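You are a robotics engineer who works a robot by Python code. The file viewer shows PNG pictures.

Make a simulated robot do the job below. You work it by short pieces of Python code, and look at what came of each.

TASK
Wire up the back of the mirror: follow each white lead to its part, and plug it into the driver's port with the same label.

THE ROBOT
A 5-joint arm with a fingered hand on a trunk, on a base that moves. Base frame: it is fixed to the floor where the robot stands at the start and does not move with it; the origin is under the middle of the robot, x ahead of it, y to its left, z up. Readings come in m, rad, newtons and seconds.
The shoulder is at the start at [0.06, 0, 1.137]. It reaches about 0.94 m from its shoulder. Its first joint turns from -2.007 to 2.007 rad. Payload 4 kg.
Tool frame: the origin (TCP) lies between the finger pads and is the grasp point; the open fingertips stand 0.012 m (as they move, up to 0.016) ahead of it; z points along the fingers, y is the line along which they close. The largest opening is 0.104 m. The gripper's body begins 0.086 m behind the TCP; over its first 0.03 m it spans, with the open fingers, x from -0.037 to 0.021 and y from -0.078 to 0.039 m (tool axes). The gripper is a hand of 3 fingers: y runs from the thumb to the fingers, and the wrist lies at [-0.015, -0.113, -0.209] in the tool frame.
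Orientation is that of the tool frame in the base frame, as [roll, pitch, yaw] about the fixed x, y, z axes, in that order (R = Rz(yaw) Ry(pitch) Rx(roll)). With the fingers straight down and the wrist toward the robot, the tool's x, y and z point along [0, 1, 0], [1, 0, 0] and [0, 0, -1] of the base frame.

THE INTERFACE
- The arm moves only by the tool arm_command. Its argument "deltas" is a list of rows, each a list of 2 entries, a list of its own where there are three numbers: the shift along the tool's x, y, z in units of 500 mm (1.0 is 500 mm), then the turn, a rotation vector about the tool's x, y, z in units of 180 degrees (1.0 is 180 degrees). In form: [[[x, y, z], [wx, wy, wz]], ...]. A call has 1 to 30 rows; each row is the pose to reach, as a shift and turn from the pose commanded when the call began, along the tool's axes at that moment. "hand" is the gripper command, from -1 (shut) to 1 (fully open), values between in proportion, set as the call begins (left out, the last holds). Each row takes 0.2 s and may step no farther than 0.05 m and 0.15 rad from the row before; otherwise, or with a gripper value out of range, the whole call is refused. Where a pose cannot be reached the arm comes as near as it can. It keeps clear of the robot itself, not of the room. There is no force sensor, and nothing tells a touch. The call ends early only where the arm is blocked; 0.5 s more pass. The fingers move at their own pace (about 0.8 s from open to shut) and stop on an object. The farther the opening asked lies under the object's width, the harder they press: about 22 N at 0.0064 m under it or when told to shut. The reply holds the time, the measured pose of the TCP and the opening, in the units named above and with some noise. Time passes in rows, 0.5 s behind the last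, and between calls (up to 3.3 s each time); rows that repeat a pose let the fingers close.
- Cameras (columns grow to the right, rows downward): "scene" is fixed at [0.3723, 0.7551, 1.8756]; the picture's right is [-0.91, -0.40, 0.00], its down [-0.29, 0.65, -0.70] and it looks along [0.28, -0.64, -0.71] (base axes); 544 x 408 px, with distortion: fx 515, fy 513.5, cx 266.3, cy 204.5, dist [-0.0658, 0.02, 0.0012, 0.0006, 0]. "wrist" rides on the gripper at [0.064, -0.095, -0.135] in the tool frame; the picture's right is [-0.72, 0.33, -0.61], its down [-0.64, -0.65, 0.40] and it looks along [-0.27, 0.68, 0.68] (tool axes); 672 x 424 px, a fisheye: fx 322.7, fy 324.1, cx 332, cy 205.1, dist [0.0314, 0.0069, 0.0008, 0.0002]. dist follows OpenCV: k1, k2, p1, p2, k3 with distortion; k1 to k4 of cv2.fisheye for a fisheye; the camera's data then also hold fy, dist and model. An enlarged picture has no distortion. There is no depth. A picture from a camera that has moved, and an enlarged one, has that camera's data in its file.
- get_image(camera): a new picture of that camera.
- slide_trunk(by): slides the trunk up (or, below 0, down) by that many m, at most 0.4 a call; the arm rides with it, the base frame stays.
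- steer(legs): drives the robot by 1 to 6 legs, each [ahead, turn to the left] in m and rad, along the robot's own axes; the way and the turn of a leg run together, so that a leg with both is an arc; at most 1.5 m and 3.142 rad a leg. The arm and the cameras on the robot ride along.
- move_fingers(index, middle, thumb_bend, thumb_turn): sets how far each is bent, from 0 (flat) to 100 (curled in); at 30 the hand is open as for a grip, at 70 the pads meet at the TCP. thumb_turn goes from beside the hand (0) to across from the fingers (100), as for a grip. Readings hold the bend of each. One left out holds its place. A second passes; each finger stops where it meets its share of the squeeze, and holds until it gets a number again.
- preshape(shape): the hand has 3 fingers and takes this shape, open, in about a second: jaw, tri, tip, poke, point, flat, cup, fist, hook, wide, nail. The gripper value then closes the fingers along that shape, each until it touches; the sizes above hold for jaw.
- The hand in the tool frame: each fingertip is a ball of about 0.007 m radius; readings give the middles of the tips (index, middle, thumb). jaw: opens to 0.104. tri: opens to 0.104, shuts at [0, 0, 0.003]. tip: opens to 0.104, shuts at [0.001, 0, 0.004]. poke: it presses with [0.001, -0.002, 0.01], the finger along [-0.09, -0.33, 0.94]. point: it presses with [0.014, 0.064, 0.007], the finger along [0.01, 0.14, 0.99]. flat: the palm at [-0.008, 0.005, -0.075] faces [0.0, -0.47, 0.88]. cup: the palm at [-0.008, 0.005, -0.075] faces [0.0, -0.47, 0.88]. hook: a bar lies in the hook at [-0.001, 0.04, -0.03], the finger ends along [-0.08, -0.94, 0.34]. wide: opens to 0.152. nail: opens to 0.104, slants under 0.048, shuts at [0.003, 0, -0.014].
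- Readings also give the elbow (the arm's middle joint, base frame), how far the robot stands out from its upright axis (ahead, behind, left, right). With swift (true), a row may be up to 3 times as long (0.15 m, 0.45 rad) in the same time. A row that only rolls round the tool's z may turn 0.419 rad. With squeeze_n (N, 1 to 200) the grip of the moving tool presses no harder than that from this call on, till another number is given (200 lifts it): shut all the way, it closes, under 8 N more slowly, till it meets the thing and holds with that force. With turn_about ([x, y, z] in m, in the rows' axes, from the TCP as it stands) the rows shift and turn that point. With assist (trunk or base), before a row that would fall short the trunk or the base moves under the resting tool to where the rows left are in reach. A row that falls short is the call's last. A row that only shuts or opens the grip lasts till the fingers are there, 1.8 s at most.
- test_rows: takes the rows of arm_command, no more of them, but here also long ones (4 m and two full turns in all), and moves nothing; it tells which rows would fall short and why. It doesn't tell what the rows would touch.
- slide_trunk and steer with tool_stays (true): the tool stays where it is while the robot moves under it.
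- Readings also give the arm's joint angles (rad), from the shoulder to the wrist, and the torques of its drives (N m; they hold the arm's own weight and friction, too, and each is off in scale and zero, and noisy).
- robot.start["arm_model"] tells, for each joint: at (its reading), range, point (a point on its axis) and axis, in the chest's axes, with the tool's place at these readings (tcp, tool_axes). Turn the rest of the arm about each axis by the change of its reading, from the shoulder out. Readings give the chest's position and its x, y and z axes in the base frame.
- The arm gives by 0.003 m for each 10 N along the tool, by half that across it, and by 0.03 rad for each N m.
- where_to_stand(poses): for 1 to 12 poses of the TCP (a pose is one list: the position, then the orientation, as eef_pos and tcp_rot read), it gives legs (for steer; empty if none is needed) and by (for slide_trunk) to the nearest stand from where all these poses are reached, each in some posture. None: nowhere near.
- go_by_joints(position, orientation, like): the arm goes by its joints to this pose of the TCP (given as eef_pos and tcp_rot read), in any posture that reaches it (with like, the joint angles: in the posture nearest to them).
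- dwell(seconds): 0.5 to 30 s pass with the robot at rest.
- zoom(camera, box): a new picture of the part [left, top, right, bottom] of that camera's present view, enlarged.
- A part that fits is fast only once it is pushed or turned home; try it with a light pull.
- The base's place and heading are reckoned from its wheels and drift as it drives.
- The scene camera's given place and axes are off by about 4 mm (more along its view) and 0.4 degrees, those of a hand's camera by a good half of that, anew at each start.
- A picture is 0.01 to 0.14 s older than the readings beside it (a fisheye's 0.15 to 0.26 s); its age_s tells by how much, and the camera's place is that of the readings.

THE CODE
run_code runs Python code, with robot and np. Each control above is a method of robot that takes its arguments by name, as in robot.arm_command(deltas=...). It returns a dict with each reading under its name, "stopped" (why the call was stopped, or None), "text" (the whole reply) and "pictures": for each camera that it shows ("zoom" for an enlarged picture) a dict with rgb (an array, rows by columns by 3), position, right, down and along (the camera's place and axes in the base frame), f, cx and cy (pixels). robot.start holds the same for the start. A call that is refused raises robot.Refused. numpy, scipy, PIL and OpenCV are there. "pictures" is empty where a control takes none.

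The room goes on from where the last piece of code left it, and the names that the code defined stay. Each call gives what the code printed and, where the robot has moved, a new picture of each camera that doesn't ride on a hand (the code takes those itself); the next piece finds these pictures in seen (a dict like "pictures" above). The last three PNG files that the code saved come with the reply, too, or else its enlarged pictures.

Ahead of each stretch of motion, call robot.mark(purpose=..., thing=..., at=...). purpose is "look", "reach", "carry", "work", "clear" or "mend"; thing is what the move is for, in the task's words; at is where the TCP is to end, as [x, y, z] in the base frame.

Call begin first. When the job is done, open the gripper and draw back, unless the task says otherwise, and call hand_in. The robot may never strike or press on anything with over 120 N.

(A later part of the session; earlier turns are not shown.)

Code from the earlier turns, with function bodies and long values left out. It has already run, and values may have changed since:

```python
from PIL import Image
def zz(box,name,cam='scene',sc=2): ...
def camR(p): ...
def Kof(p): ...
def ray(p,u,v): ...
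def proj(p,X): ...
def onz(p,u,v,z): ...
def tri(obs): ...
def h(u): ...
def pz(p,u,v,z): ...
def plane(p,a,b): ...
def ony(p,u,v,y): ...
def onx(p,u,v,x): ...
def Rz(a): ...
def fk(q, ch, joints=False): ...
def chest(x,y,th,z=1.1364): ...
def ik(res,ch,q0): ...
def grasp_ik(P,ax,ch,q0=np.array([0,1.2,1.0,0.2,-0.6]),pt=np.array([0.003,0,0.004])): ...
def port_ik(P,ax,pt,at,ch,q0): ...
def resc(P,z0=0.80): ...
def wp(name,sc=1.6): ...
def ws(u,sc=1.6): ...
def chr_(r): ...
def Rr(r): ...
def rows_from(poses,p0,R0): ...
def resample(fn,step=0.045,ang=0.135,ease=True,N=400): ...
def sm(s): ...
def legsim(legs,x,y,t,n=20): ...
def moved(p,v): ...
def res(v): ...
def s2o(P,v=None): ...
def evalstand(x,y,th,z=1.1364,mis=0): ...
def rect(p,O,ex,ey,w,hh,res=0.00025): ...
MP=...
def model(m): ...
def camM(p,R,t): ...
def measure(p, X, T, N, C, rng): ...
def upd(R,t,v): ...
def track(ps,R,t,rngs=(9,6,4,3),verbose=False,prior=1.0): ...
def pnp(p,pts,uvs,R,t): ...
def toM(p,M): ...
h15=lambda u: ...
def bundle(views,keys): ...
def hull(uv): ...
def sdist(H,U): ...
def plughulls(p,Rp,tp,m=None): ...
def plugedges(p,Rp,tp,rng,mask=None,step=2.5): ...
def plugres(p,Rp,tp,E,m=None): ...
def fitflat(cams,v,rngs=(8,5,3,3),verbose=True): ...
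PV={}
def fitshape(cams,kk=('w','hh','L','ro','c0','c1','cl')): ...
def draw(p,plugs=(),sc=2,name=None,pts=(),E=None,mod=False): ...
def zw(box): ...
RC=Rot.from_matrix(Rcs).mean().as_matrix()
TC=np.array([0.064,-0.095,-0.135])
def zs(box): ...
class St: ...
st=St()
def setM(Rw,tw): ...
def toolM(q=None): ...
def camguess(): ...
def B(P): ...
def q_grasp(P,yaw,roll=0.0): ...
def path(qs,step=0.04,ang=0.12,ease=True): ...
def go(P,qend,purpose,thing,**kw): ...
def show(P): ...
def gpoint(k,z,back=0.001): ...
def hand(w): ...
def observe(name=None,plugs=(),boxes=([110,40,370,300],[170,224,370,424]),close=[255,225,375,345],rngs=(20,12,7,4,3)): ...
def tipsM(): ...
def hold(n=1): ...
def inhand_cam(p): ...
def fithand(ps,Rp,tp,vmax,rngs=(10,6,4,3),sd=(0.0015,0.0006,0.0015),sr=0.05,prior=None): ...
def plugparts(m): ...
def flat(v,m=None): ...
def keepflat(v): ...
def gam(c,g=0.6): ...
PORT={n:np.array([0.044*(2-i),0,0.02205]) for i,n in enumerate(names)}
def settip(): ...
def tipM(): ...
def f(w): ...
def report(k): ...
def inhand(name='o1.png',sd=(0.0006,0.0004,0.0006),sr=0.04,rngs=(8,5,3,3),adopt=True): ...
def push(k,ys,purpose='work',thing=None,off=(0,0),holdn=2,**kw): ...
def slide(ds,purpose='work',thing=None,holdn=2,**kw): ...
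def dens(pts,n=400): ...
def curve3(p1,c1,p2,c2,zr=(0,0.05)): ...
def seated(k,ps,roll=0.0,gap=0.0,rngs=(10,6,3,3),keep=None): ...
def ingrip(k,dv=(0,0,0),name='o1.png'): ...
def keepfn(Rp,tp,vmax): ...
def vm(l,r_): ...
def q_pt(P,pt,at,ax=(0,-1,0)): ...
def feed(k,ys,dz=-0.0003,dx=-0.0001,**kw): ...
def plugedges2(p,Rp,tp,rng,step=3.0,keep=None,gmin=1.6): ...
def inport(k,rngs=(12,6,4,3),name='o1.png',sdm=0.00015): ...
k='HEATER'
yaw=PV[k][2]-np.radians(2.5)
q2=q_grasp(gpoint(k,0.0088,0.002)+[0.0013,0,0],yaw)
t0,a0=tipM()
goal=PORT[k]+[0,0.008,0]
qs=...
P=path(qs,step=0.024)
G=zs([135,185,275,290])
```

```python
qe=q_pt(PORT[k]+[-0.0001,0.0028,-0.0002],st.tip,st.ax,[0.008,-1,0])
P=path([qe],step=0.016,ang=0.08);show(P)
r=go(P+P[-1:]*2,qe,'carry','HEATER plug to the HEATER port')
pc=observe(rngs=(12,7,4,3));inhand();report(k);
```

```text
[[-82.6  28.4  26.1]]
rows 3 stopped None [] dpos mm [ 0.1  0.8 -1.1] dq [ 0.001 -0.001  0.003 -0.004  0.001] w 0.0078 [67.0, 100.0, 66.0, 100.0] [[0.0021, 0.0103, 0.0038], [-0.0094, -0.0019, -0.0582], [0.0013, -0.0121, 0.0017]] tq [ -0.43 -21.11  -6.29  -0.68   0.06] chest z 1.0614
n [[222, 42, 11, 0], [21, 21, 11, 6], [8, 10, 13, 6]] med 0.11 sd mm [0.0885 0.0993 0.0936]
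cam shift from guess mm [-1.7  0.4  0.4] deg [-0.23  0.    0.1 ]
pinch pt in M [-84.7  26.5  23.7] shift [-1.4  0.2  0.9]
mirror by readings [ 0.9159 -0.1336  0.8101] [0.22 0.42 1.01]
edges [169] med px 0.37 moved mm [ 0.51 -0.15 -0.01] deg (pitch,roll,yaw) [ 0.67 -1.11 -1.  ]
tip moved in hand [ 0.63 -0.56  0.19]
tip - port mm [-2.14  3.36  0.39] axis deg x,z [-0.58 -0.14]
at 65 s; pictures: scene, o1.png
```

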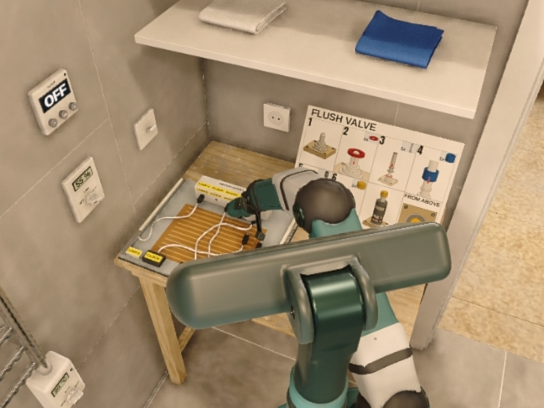

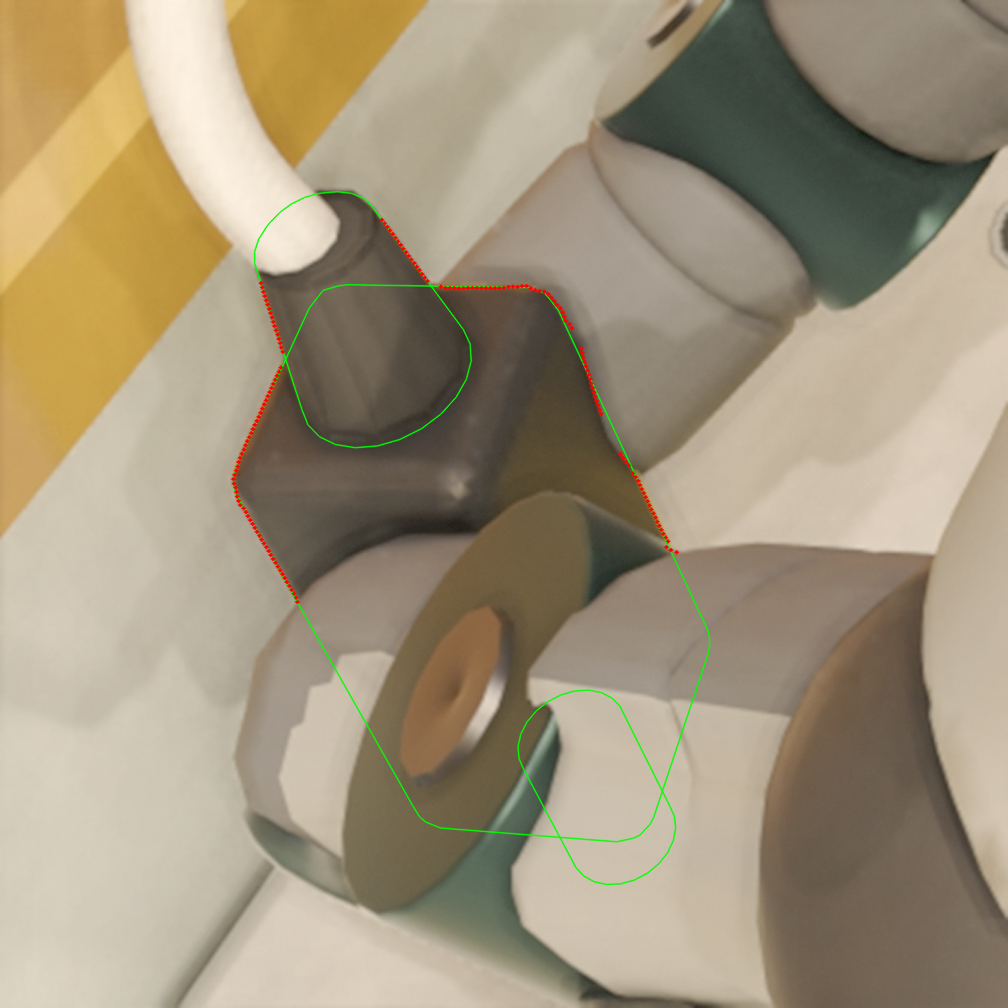

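```python
_measure0=measure
st.filled=['SENSOR','LAMP A','HEATER']
def measure(p,X,T,N,C,rng):
    i,u,n=_measure0(p,X,T,N,C,rng)
    if len(i)==0: return i,u,n
    ok=np.ones(len(i),bool)
    for k_ in st.filled: ok&=~((C[i]==2)&(np.abs(X[i,0]-PORT[k_][0])<0.01))
    return i[ok],u[ok],n[ok]
BX=([110,40,370,300],[170,224,400,424],[60,0,260,200],[300,20,450,170])
pc=observe(rngs=(6,4,3),boxes=BX);inhand();report(k)
X,T,N,C=model(MP);ims=[]
for p in (st.ps[0],st.ps[1]):
    i,u,n=measure(p,X,T,N,C,3);ims.append(draw(p,sc=1,E=u,mod=True))
Image.fromarray(np.hstack(ims)).save('o2.png')
```

```text
n [[223, 42, 11, 0], [27, 24, 11, 7], [103, 13, 0, 0], [167, 30, 0, 0], [8, 10, 13, 6]] med 0.13 sd mm [0.0265 0.0439 0.0364]
cam shift from guess mm [0.2 0.  0.2] deg [ 0.    0.09 -0.02]
pinch pt in M [-84.8  26.5  23.7] shift [-0.  0.  0.]
mirror by readings [ 0.916  -0.1336  0.8102] [0.21 0.32 1.03]
edges [167] med px 0.31 moved mm [-0.01 -0.01  0.01] deg (pitch,roll,yaw) [-0.08  0.03 -0.11]
tip moved in hand [-0.03 -0.05 -0.02]
tip - port mm [-2.21  3.36  0.49] axis deg x,z [-0.69 -0.04]
at 65 s; pictures: o1.png, o2.png
```

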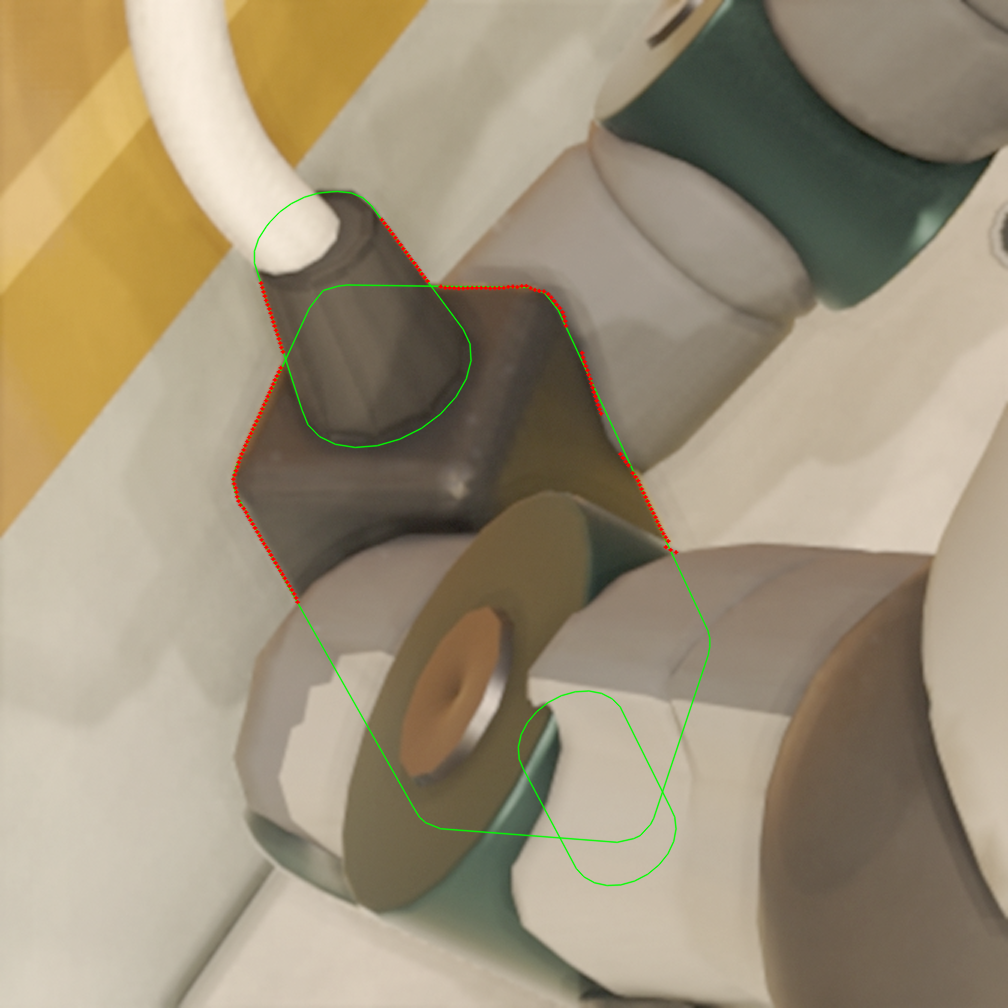

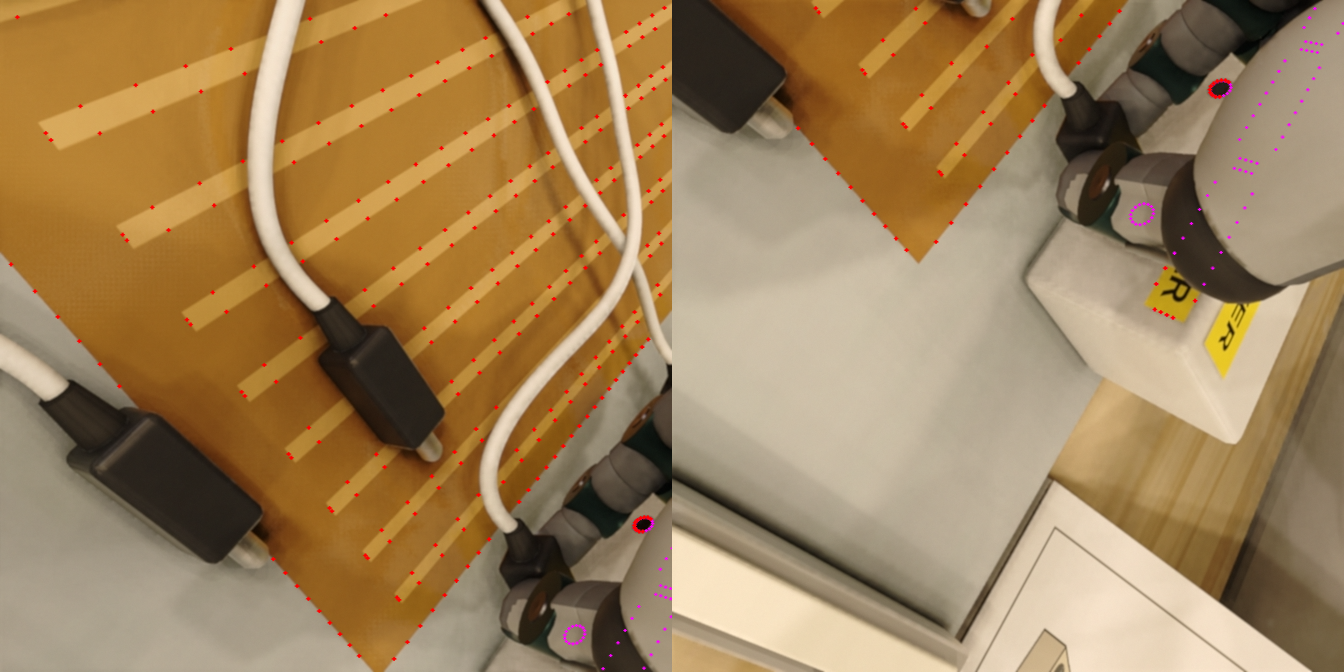

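```python
r=feed(k,[0.0015],purpose='carry',thing='HEATER plug to the HEATER port',dx=0.0002)
pc=observe(rngs=(12,7,4,3),boxes=BX);inhand();report(k);
```

```text
rows 3 stopped None [] dpos mm [-0.6  0.7  0.3] dq [ 0.    -0.    -0.001 -0.001  0.002] w 0.0078 [67.0, 100.0, 66.0, 100.0] [[0.0021, 0.0103, 0.0038], [-0.0094, -0.0019, -0.0582], [0.0013, -0.0121, 0.0017]] tq [ -0.25 -22.    -5.94  -0.69   0.07] chest z 1.0614
n [[229, 41, 12, 0], [30, 25, 13, 6], [104, 12, 0, 0], [159, 29, 0, 0], [7, 10, 13, 5]] med 0.13 sd mm [0.0276 0.0436 0.0344]
cam shift from guess mm [ 1.1 -0.5  0.2] deg [0.02 0.02 0.04]
pinch pt in M [-81.2  24.2  23.1] shift [ 1.2 -0.4  0.2]
mirror by readings [ 0.9175 -0.1345  0.8134] [0.13 0.17 1.07]
edges [166] med px 0.31 moved mm [0.01 0.01 0.  ] deg (pitch,roll,yaw) [ 0.07 -0.04  0.11]
tip moved in hand [0.03 0.05 0.03]
tip - port mm [ 1.45  1.1  -0.19] axis deg x,z [-0.56 -0.15]
at 66 s; pictures: scene, o1.png
```

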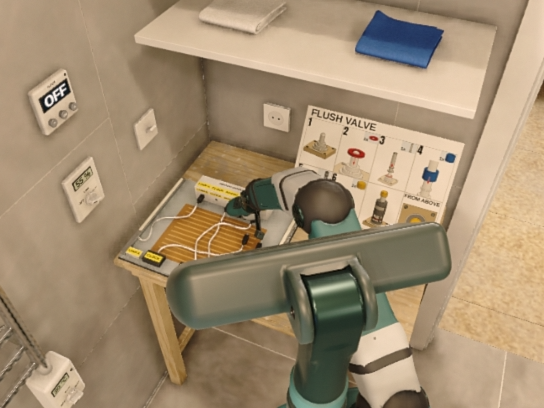

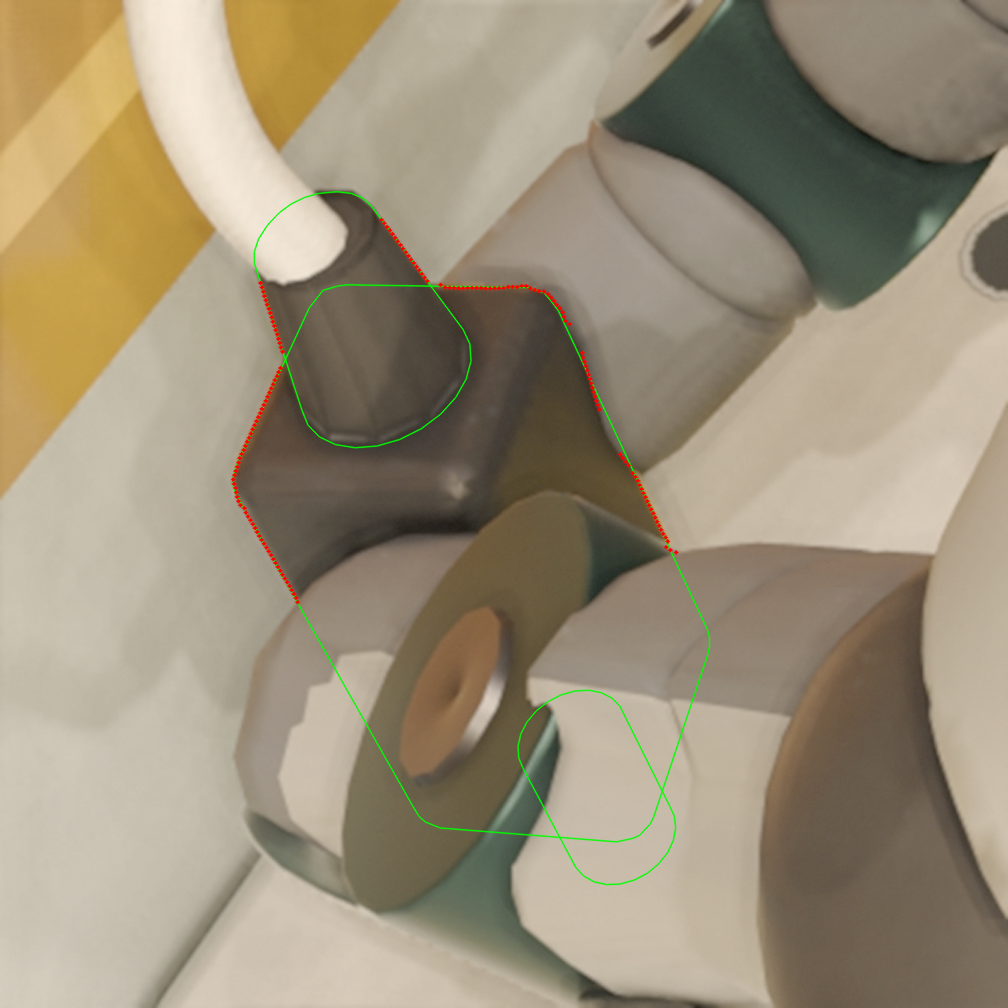

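```python
r=slide([[-0.0008,-0.0003,0],[-0.0008,-0.0025,0],[-0.0008,-0.0055,0]])
pc=observe(rngs=(20,12,7,4,3),boxes=BX);inhand(rngs=(20,12,6,4,3),sd=(0.001,0.0006,0.001),sr=0.08);report(k);
```

```text
rows 5 stopped None [] dpos mm [ 0.6  1.5 -0.1] dq [ 0.001 -0.001  0.005 -0.006 -0.001] w 0.0078 [68.0, 100.0, 66.0, 100.0] [[0.0021, 0.0103, 0.0038], [-0.0094, -0.0019, -0.0582], [0.0021, -0.0121, 0.0018]] tq [  1.89 -22.24  -7.    -0.82  -0.08] chest z 1.0614
n [[216, 43, 8, 0], [23, 24, 12, 6], [98, 12, 0, 0], [155, 29, 0, 0], [6, 9, 13, 6]] med 0.13 sd mm [0.0273 0.0471 0.0388]
cam shift from guess mm [-0.6  1.4 -0.8] deg [-0.1  -0.06  0.09]
pinch pt in M [-82.3  20.   22.5] shift [-0.3  1.3 -0.5]
mirror by readings [ 0.9173 -0.1324  0.8133] [0.08 0.24 1.02]
edges [169] med px 0.31 moved mm [ 0.41  0.08 -0.04] deg (pitch,roll,yaw) [-0.91 -0.72 -0.97]
tip moved in hand [ 0.21 -0.28 -0.36]
tip - port mm [ 0.14 -2.7  -0.44] axis deg x,z [-1.16  1.09]
at 67 s; pictures: scene, o1.png
```

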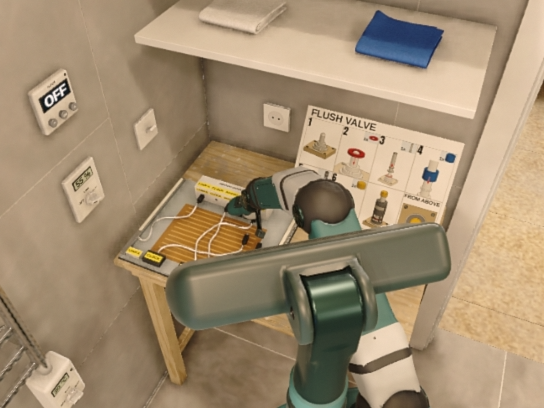

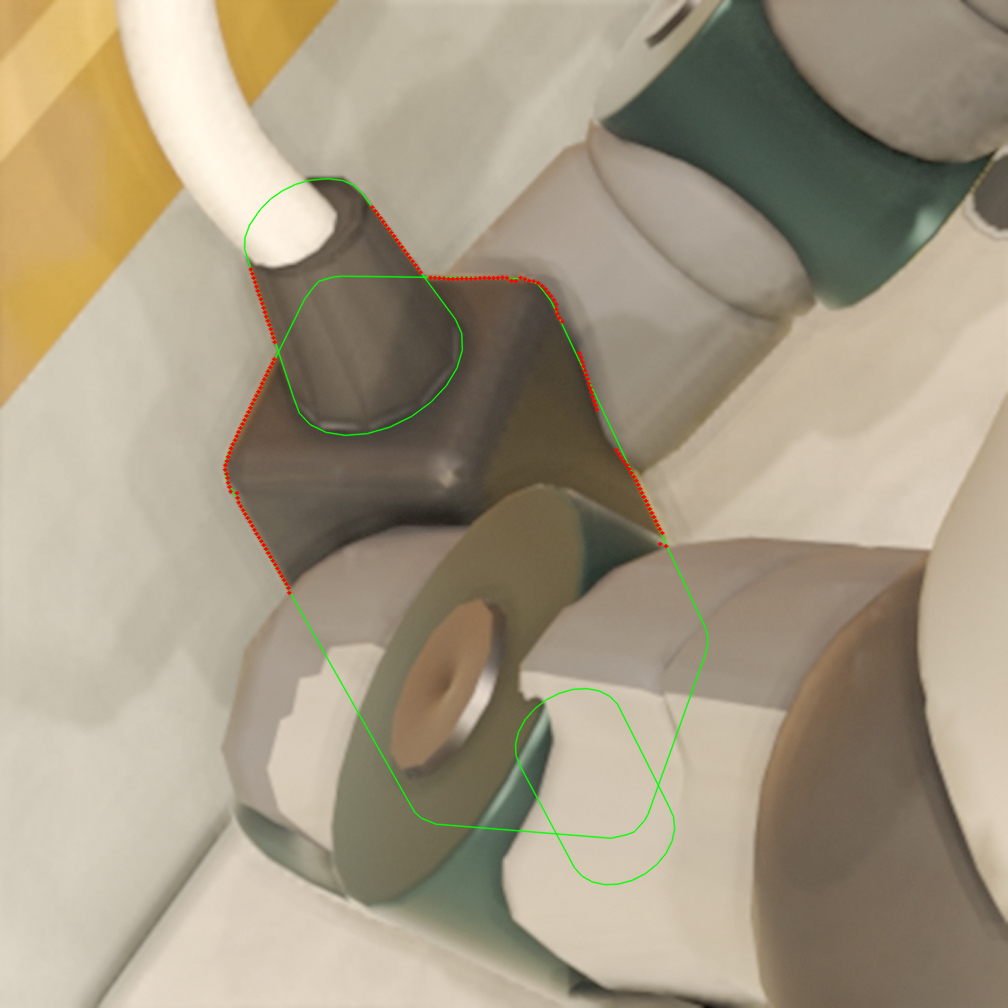

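```python
r=slide([[0,-0.003,0],[0,-0.006,0],[0,-0.0088,0],[0,-0.0108,0]])
pc=observe(rngs=(20,12,7,4,3),boxes=BX);inport(k,rngs=(25,14,8,4,3));
```

```text
rows 6 stopped None [] dpos mm [ 0.8  4.2 -0. ] dq [-0.003 -0.003  0.006 -0.     0.002] w 0.0078 [68.0, 100.0, 66.0, 100.0] [[0.0021, 0.0103, 0.0038], [-0.0094, -0.0019, -0.0582], [0.0026, -0.0124, 0.0029]] tq [  5.41 -21.83  -7.85  -1.32  -0.27] chest z 1.0629
n [[199, 40, 1, 0], [20, 23, 7, 5], [99, 10, 0, 0], [152, 30, 0, 8], [2, 6, 6, 4]] med 0.14 sd mm [0.0289 0.0536 0.0418]
cam shift from guess mm [0.4 3.3 0.4] deg [0.27 0.2  0.12]
pinch pt in M [-81.9  13.1  22. ] shift [ 0.4  3.9 -0.4]
mirror by readings [ 0.9179 -0.1347  0.8138] [0.06 0.26 1.11]
edges 174 0.26 tp [ 2.1 -4.7  5.6]
tip - port mm [-0.24 -8.3   0.12] axis deg x,z [-2.95  3.76]
at 68 s; pictures: scene, o1.png
```

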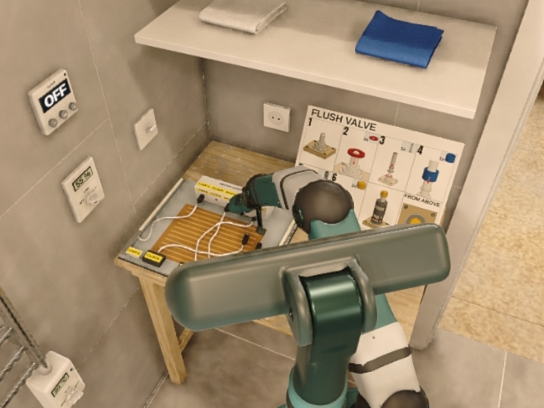

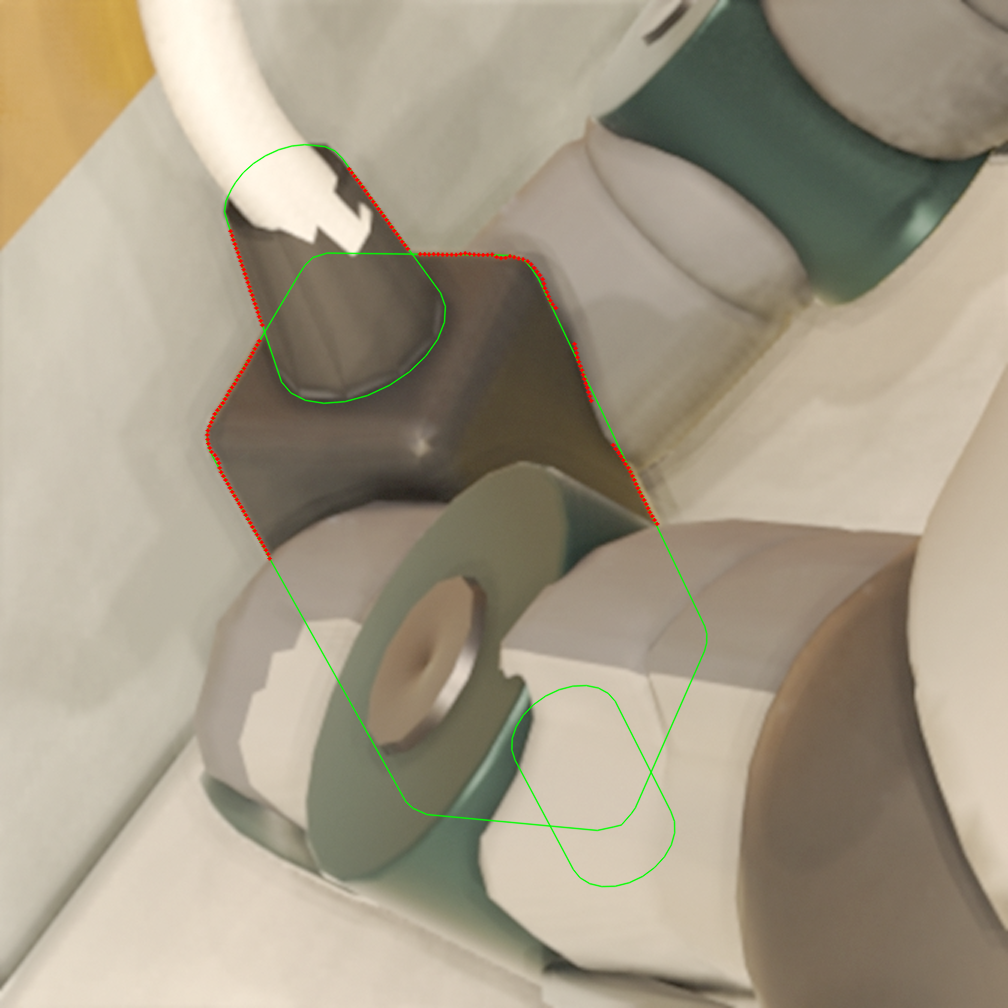

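```python
pc=observe(rngs=(12,7,4,3),boxes=BX);inport(k);
```

```text
n [[199, 40, 1, 0], [20, 23, 7, 5], [98, 10, 0, 0], [151, 31, 0, 8], [2, 6, 6, 4]] med 0.14 sd mm [0.029  0.0537 0.0422]
cam shift from guess mm [ 0.  0. -0.] deg [-0. -0. -0.]
pinch pt in M [-81.9  13.1  22. ] shift [ 0.  0. -0.]
mirror by readings [ 0.9179 -0.1346  0.8138] [0.06 0.26 1.11]
edges 174 0.26 tp [ 2.1 -4.7  5.6]
tip - port mm [-0.25 -8.32  0.13] axis deg x,z [-3.01  3.85]
at 68 s; pictures: o1.png
```

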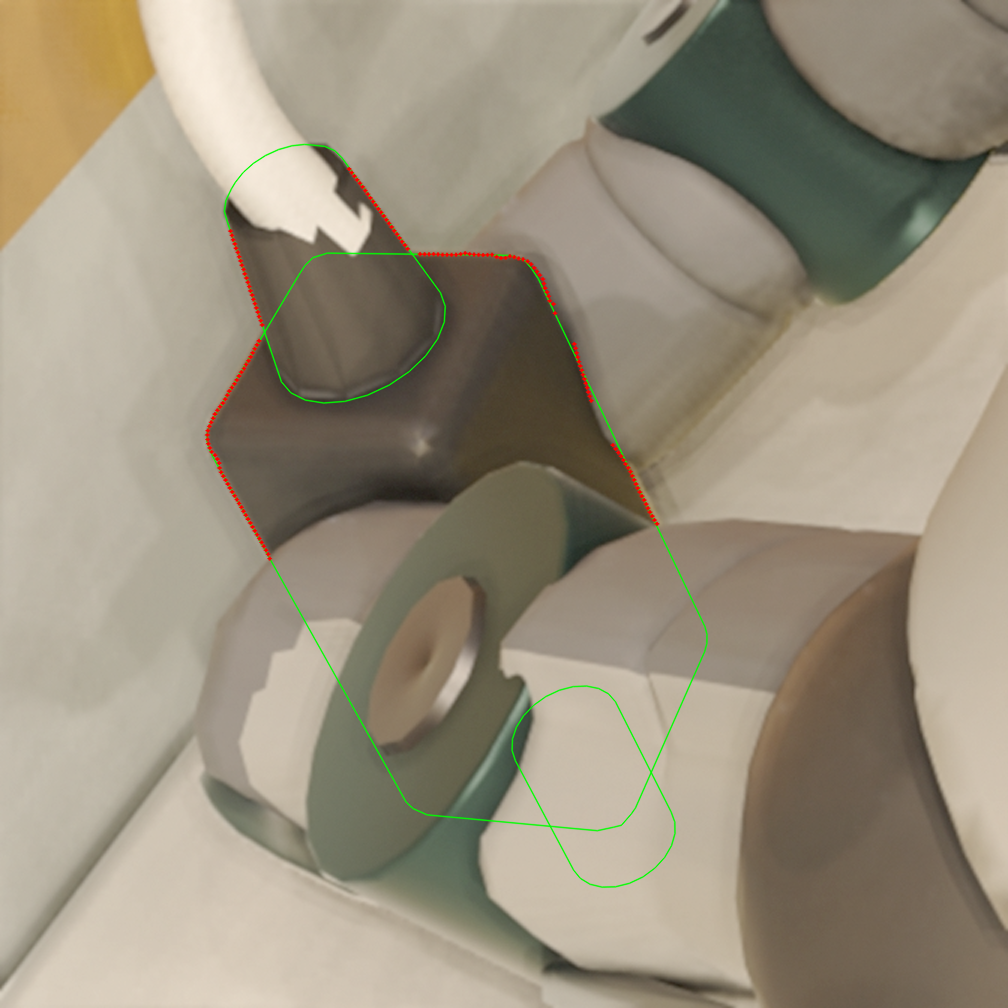

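```python
r=slide([[-0.0006,-0.0015,0.0008]])
pc=observe(rngs=(12,7,4,3),boxes=BX);inport(k,rngs=(25,14,8,4,3));
```

```text
rows 3 stopped None [] dpos mm [ 1.1  5.4 -0.6] dq [-0.004 -0.004  0.009 -0.004  0.003] w 0.0078 [68.0, 100.0, 66.0, 100.0] [[0.0021, 0.0103, 0.0038], [-0.0094, -0.0019, -0.0582], [0.0026, -0.0124, 0.0029]] tq [  6.6  -21.95  -7.88  -1.51  -0.34] chest z 1.0629
n [[196, 41, 0, 0], [19, 22, 4, 5], [103, 10, 0, 0], [150, 32, 0, 8], [2, 5, 1, 5]] med 0.15 sd mm [0.0316 0.0563 0.0405]
cam shift from guess mm [ 0.4  0.2 -0.2] deg [-0.06 -0.08 -0.02]
pinch pt in M [-82.   11.7  22.9] shift [0.5 0.1 0.1]
mirror by readings [ 0.9178 -0.1335  0.813 ] [0.1  0.25 1.14]
edges 178 0.23 tp [ 2.4 -4.6  5.6]
tip - port mm [-0.26 -9.52 -0.04] axis deg x,z [-3.04  1.67]
at 69 s; pictures: scene, o1.png
```

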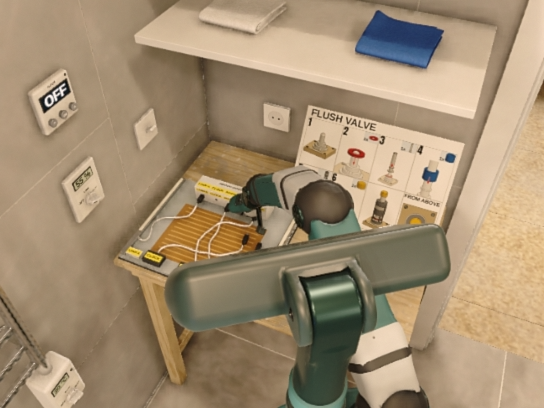

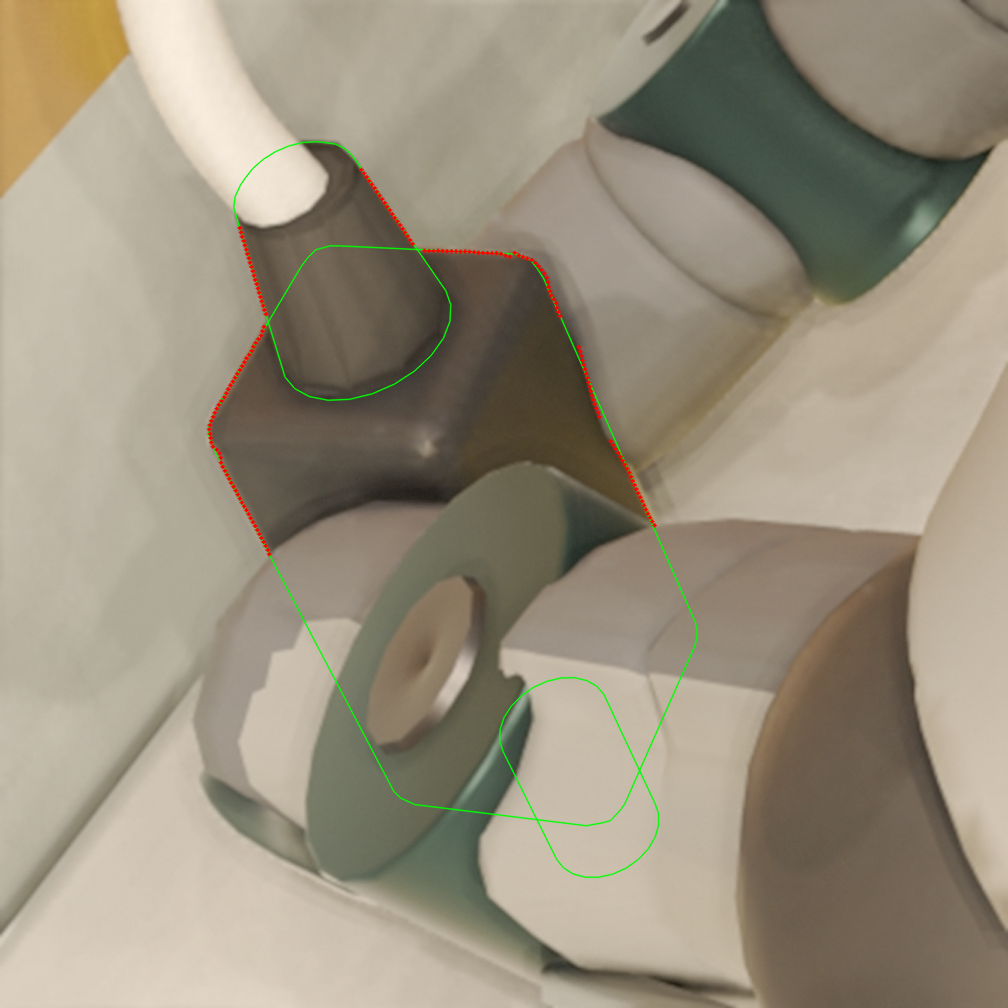

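```python
r=slide([[0,0.0045,0],[0,0.0086,0]],thing='HEATER plug (light pull)')
pc=observe(rngs=(25,14,7,4,3),boxes=BX);inport(k,rngs=(30,18,10,5,3));
W=wp('w.png');G=zs([135,185,275,290]);draw(G,[flat(PV[k_]) for k_ in ('CLOCK','LAMP B')],name='g1.png');
for k_ in ('CLOCK','LAMP B'): print(k_,fitflat(st.ps[:3],PV[k_]),PV[k_])
```

```text
rows 4 stopped None [] dpos mm [ 0.  -2.  -0.9] dq [-0.     0.004 -0.007  0.006 -0.002] w 0.0072 [67.0, 100.0, 66.0, 100.0] [[0.0021, 0.0103, 0.0038], [-0.0094, -0.0019, -0.0582], [-0.0006, -0.0122, 0.0026]] tq [ -1.62 -20.61  -5.56  -0.11   0.15] chest z 1.0625
n [[201, 41, 0, 0], [20, 21, 6, 5], [98, 11, 0, 0], [151, 30, 0, 8], [3, 5, 4, 4]] med 0.14 sd mm [0.0285 0.0533 0.0425]
cam shift from guess mm [-0.5 -6.3  0.1] deg [ 0.05  0.24 -0.11]
pinch pt in M [-83.1  14.   22.6] shift [-1.1 -6.4 -0.3]
mirror by readings [ 0.9168 -0.1338  0.8118] [0.16 0.26 1.1 ]
edges 173 0.31 tp [ 0.1 -4.5  6.4]
tip - port mm [ 0.02 -9.69 -0.19] axis deg x,z [-0.08  0.77]
[-91.37  90.16] 5.91 [94, 0, 108] 0.12
CLOCK [-0.0914  0.0902  0.1032] [-0.0913  0.0903  0.1037]
[-135.68  102.75] 6.73 [44, 13, 97] 0.32
LAMP B [-0.1357  0.1027  0.1175] [-0.1358  0.1027  0.1166]
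at 70 s; pictures: scene, o1.png, w.png, g1.png
```

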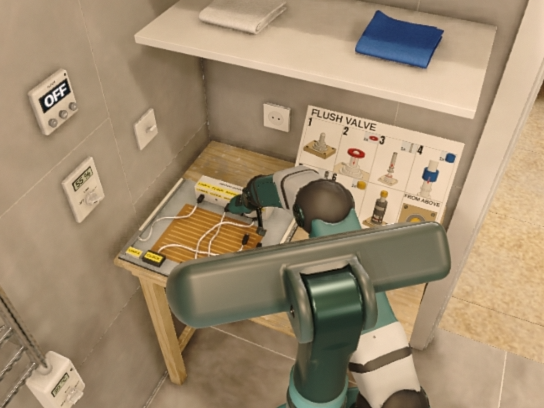

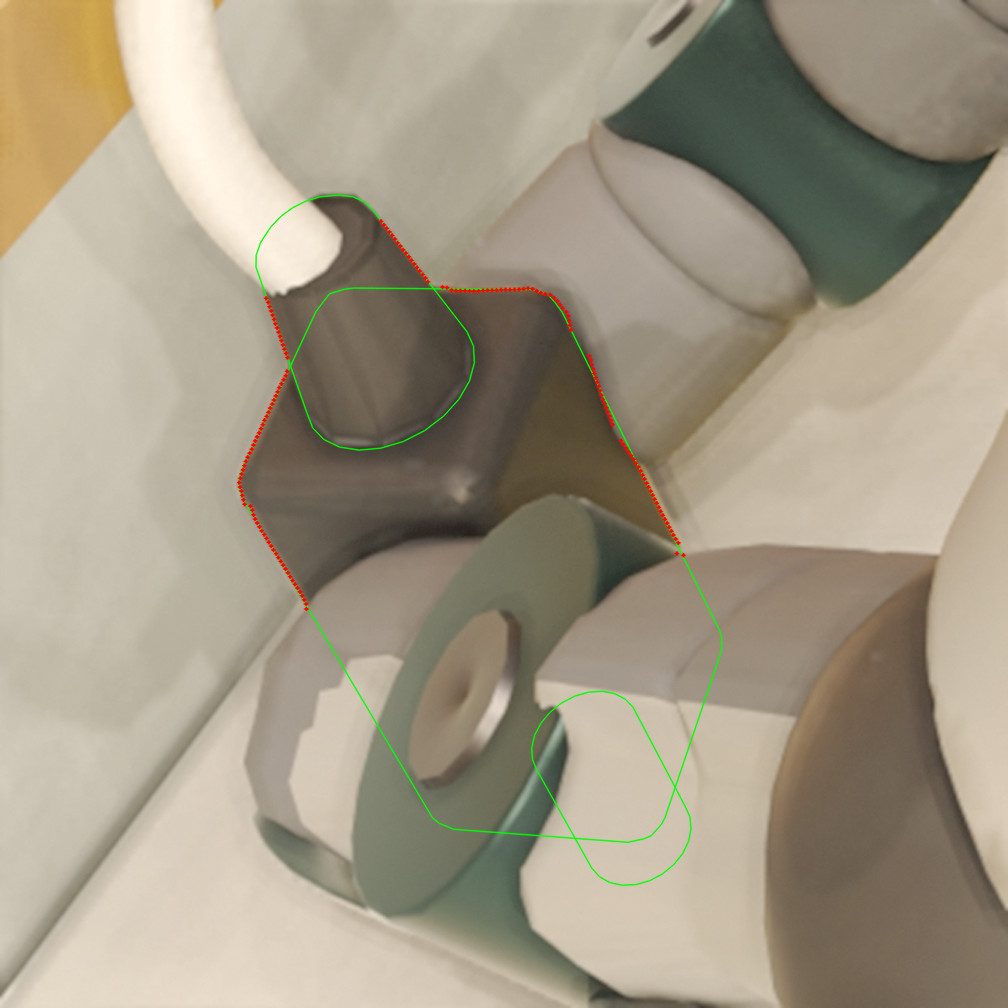

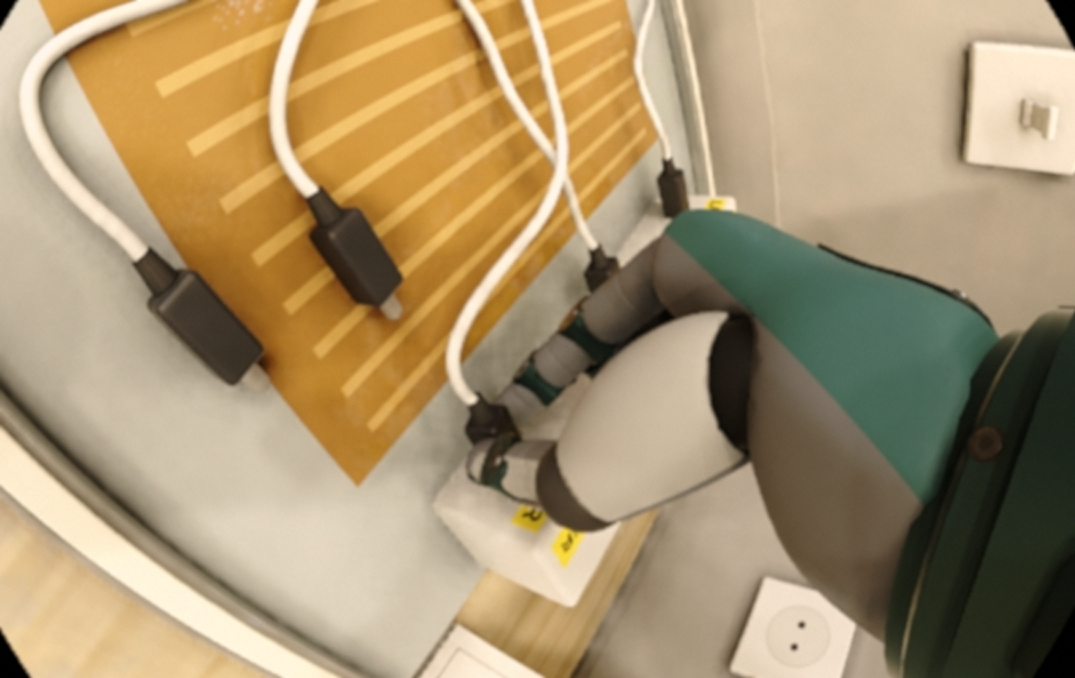

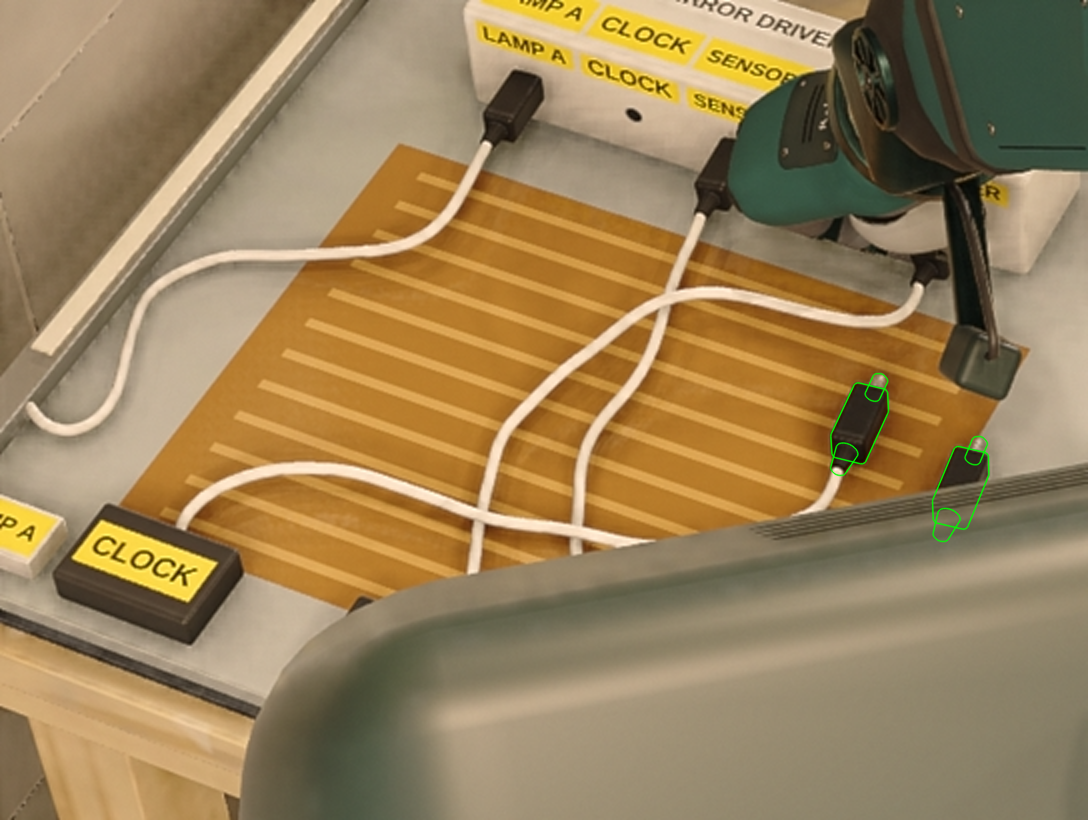

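```python
Wt=camM(W,RC,TC)
def onxt(u,v,x=0.002):
    o,d=ray(Wt,ws(u),ws(v));t=(x-o[0])/d[0];return o+t*d,t
SP=[]
for nm,c,e in [('tip',(487,463),(487,483)),('hinge',(500,464),(500,490)),('link',(530,472),(530,501)),('band',(575,483),(580,531)),('meta',(640,412),(680,488)),('base',(730,385),(745,460))]:
    X,t=onxt(*c);d1=ray(Wt,ws(c[0]),ws(c[1]))[1];d2=ray(Wt,ws(e[0]),ws(e[1]))[1];rad=t*np.linalg.norm(np.cross(d1,d2));print(nm,X*1e3,rad*1e3);SP.append((X,rad))
def boxd(P,c,hs): return np.linalg.norm(np.maximum(np.abs(P-c)-hs,0))
def clear(q,nb,dy=0):
    p,R=toolM(q);out=[]
    for X,rad in SP:
        P=p+R@(X+[0,dy,0]);out.append(round(1e3*(boxd(P,PORT[nb]+[0,0.0135,0],np.array([.0065,.0135,.0065]))-rad)))
    return out
for k_,nb in (('CLOCK','SENSOR'),('LAMP B','HEATER')):
  for mis in (4,8,12):
    q=q_grasp(gpoint(k_,0.009,0.002),PV[k_][2]-np.radians(mis));p,R=toolM(q);print(k_,'mis',mis,'phi',round(np.degrees(np.arccos(-R[2,2]))),'cam',((p+R@TC)*1e3).round(),'wrist',(st.M[0].T@(fk(q,st.ch,True)[2][3]-st.M[1])*1e3).round())
    for dyaw in (-mis,0,5):
        Rf,tf=flat(PV[k_]+[0,0,np.radians(dyaw)]);Rp,tp=R.T@Rf,R.T@(tf-p);tp[1]=-0.004
        try:
            q2=q_pt(PORT[k_]+[0,-0.0095,0],tp+Rp@[0,-0.0225,0],-Rp[:,1]);p2,R2=toolM(q2);print('   dyaw',dyaw,'roll',round(np.degrees(np.arcsin(R2[2,1]))),'cam',((p2+R2@TC)*1e3).round(),clear(q2,nb),clear(q2,nb,-0.008))
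        except AssertionError as e: print('   dyaw',dyaw,'no',e)
```

```text
tip [  2.     -15.4894   3.5   ] 6.54676255238273
hinge [  2.     -18.2986  -5.7613] 8.077625058831511
link [  2.     -26.1434 -25.1859] 7.9593024926378275
band [  2.     -34.8781 -47.0895] 11.309248538807045
meta [  2.     -19.1448 -63.1273] 19.79774665066348
base [  2.     -22.3381 -88.3065] 15.144219194110475
CLOCK mis 4 phi 42 cam [-191.  229.   70.] wrist [-209.  219.  178.]
   dyaw -4 roll 9 cam [-56. 155.  71.] [19, 14, 12, 25, 36, 64] [11, 6, 7, 24, 34, 62]
   dyaw 0 roll 19 cam [-53. 161.  55.] [20, 14, 9, 22, 33, 61] [12, 6, 5, 21, 30, 59]
   dyaw 5 roll 37 cam [-48. 168.  32.] [21, 14, 7, 18, 27, 54] [15, 8, 6, 18, 25, 52]
CLOCK mis 8 phi 36 cam [-182.  229.   84.] wrist [-201.  209.  191.]
   dyaw -8 roll 0 cam [-47. 148. 100.] [19, 15, 17, 30, 41, 69] [11, 7, 13, 30, 39, 68]
   dyaw 0 roll 16 cam [-46. 159.  77.] [20, 14, 12, 25, 36, 64] [12, 7, 7, 24, 33, 62]
   dyaw 5 roll 28 cam [-44. 165.  63.] [21, 15, 9, 21, 31, 59] [14, 8, 6, 21, 29, 58]
CLOCK mis 12 phi 31 cam [-173.  228.   96.] wrist [-194.  200.  200.]
   dyaw -12 roll -6 cam [-37. 141. 120.] [20, 17, 21, 35, 46, 74] [12, 9, 18, 34, 43, 72]
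   dyaw 0 roll 14 cam [-38. 157.  93.] [20, 15, 14, 27, 38, 66] [13, 8, 10, 26, 36, 65]
   dyaw 5 roll 23 cam [-38. 162.  83.] [21, 15, 12, 24, 35, 62] [14, 8, 8, 24, 32, 61]
LAMP B mis 4 phi 46 cam [-238.  245.   59.] wrist [-256.  243.  167.]
   dyaw -4 roll 5 cam [-139.  160.   66.] [19, 14, 13, 27, 38, 66] [11, 7, 9, 26, 35, 64]
   dyaw 0 roll 15 cam [-135.  166.   52.] [20, 14, 11, 24, 35, 63] [12, 7, 7, 24, 33, 62]
   dyaw 5 roll 30 cam [-128.  172.   33.] [21, 15, 10, 22, 31, 59] [14, 8, 8, 22, 29, 57]
LAMP B mis 8 phi 40 cam [-228.  245.   75.] wrist [-247.  231.  183.]
   dyaw -8 roll -3 cam [-132.  153.   95.] [20, 16, 18, 31, 43, 70] [12, 8, 14, 31, 40, 69]
   dyaw 0 roll 12 cam [-128.  164.   75.] [20, 15, 14, 27, 38, 66] [12, 7, 10, 26, 36, 64]
   dyaw 5 roll 23 cam [-124.  170.   63.] [21, 15, 12, 24, 35, 63] [14, 8, 8, 24, 33, 61]
LAMP B mis 12 phi 34 cam [-218.  244.   89.] wrist [-239.  221.  194.]
   dyaw -12 roll -8 cam [-122.  146.  116.] [20, 17, 22, 36, 47, 74] [12, 10, 19, 35, 44, 73]
   dyaw 0 roll 10 cam [-119.  162.   92.] [20, 16, 16, 29, 41, 68] [13, 8, 12, 29, 38, 67]
   dyaw 5 roll 19 cam [-117.  166.   83.] [21, 16, 14, 27, 38, 65] [14, 9, 11, 27, 35, 64]
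at 70 s; pictures: none, as the robot has not moved
```

```python
r=go(hold(1),st.qc,'clear','HEATER plug (let go)',hand=hand(0.027))
k='CLOCK';yaw=PV[k][2]-np.radians(8)
t_,a_=tipM()
qs=[q_pt(t_+[-0.003,0.012,0.021],st.tip,st.ax,a_),q_grasp([-0.088,0.062,0.05],yaw,np.radians(-5)),q_grasp(gpoint(k,0.027,0.002)+[0.002,0,0],yaw)]
P=path(qs,step=0.02,ang=0.1);show(P);print(qs[-1])
r=go(P+P[-1:]*2,qs[-1],'reach','CLOCK plug')
```

```text
rows 1 stopped None [] dpos mm [-0.4  1.4 -1.3] dq [-0.     0.003 -0.005  0.006 -0.002] w 0.0281 [58.0, 94.0, 59.0, 100.0] [[-0.0006, 0.0208, 0.0043], [-0.0085, -0.0046, -0.0484], [-0.0008, -0.0221, 0.0033]] tq [ -0.34 -21.55  -6.07  -0.61   0.05] chest z 1.0625
[[-81.5  16.9  36.1]
 [-85.7  28.8  47.4]
 [-86.9  43.7  55.9]
 [-87.1  60.4  56.1]
 [-89.2  73.4  44.9]
 [-90.5  87.1  34.4]
 [-89.5  94.6  30.3]]
[-0.3164  0.6765  1.9001 -0.299  -0.8728]
rows 9 stopped None [] dpos mm [ 0.8  0.4 -1.5] dq [ 0.     0.003 -0.003 -0.001  0.004] w 0.0281 [58.0, 93.0, 59.0, 100.0] [[-0.0006, 0.0208, 0.0043], [-0.0089, -0.004, -0.0474], [-0.0008, -0.0221, 0.0033]] tq [ -0.54 -18.57  -5.24  -0.65   0.03] chest z 1.0625
at 73 s; pictures: scene
```

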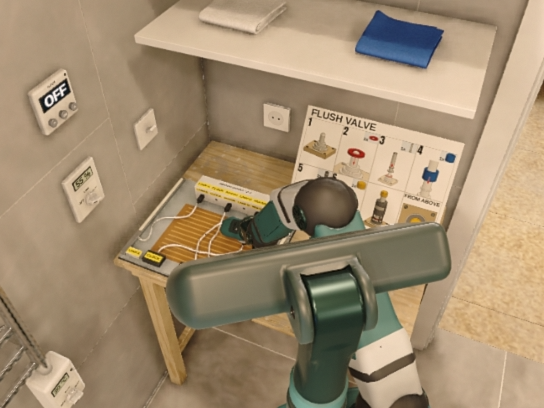

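```python
pc=observe(rngs=(25,14,7,4,3),boxes=BX);W=wp('w.png');T=tipsM();print(np.array(T)*1e3)
v=fitflat(st.ps[:2]+[pc],PV[k]);print(PV[k])
draw(pc,[flat(v)],pts=[(T[0],.007),(T[2],.007)],name='o1.png',sc=1.5);
```

```text
n [[420, 47, 0, 0], [80, 32, 0, 10], [74, 7, 0, 0], [205, 40, 0, 0], [52, 11, 0, 0]] med 0.11 sd mm [0.0206 0.0239 0.0403]
cam shift from guess mm [0.3 0.7 1.1] deg [-0.04 -0.24 -0.16]
pinch pt in M [-89.3  92.7  28.5] shift [0.2 0.4 1.5]
mirror by readings [ 0.9186 -0.1322  0.812 ] [0.27 0.02 1.07]
[[ -68.5626   91.1948   28.7423]
 [ -92.6342  115.5137   75.4967]
 [-111.4177   93.2757   29.4928]]
[-91.41  90.22] 5.83 [74, 78, 177] 0.25
[-0.0913  0.0903  0.1037]
at 73 s; pictures: w.png, o1.png
```

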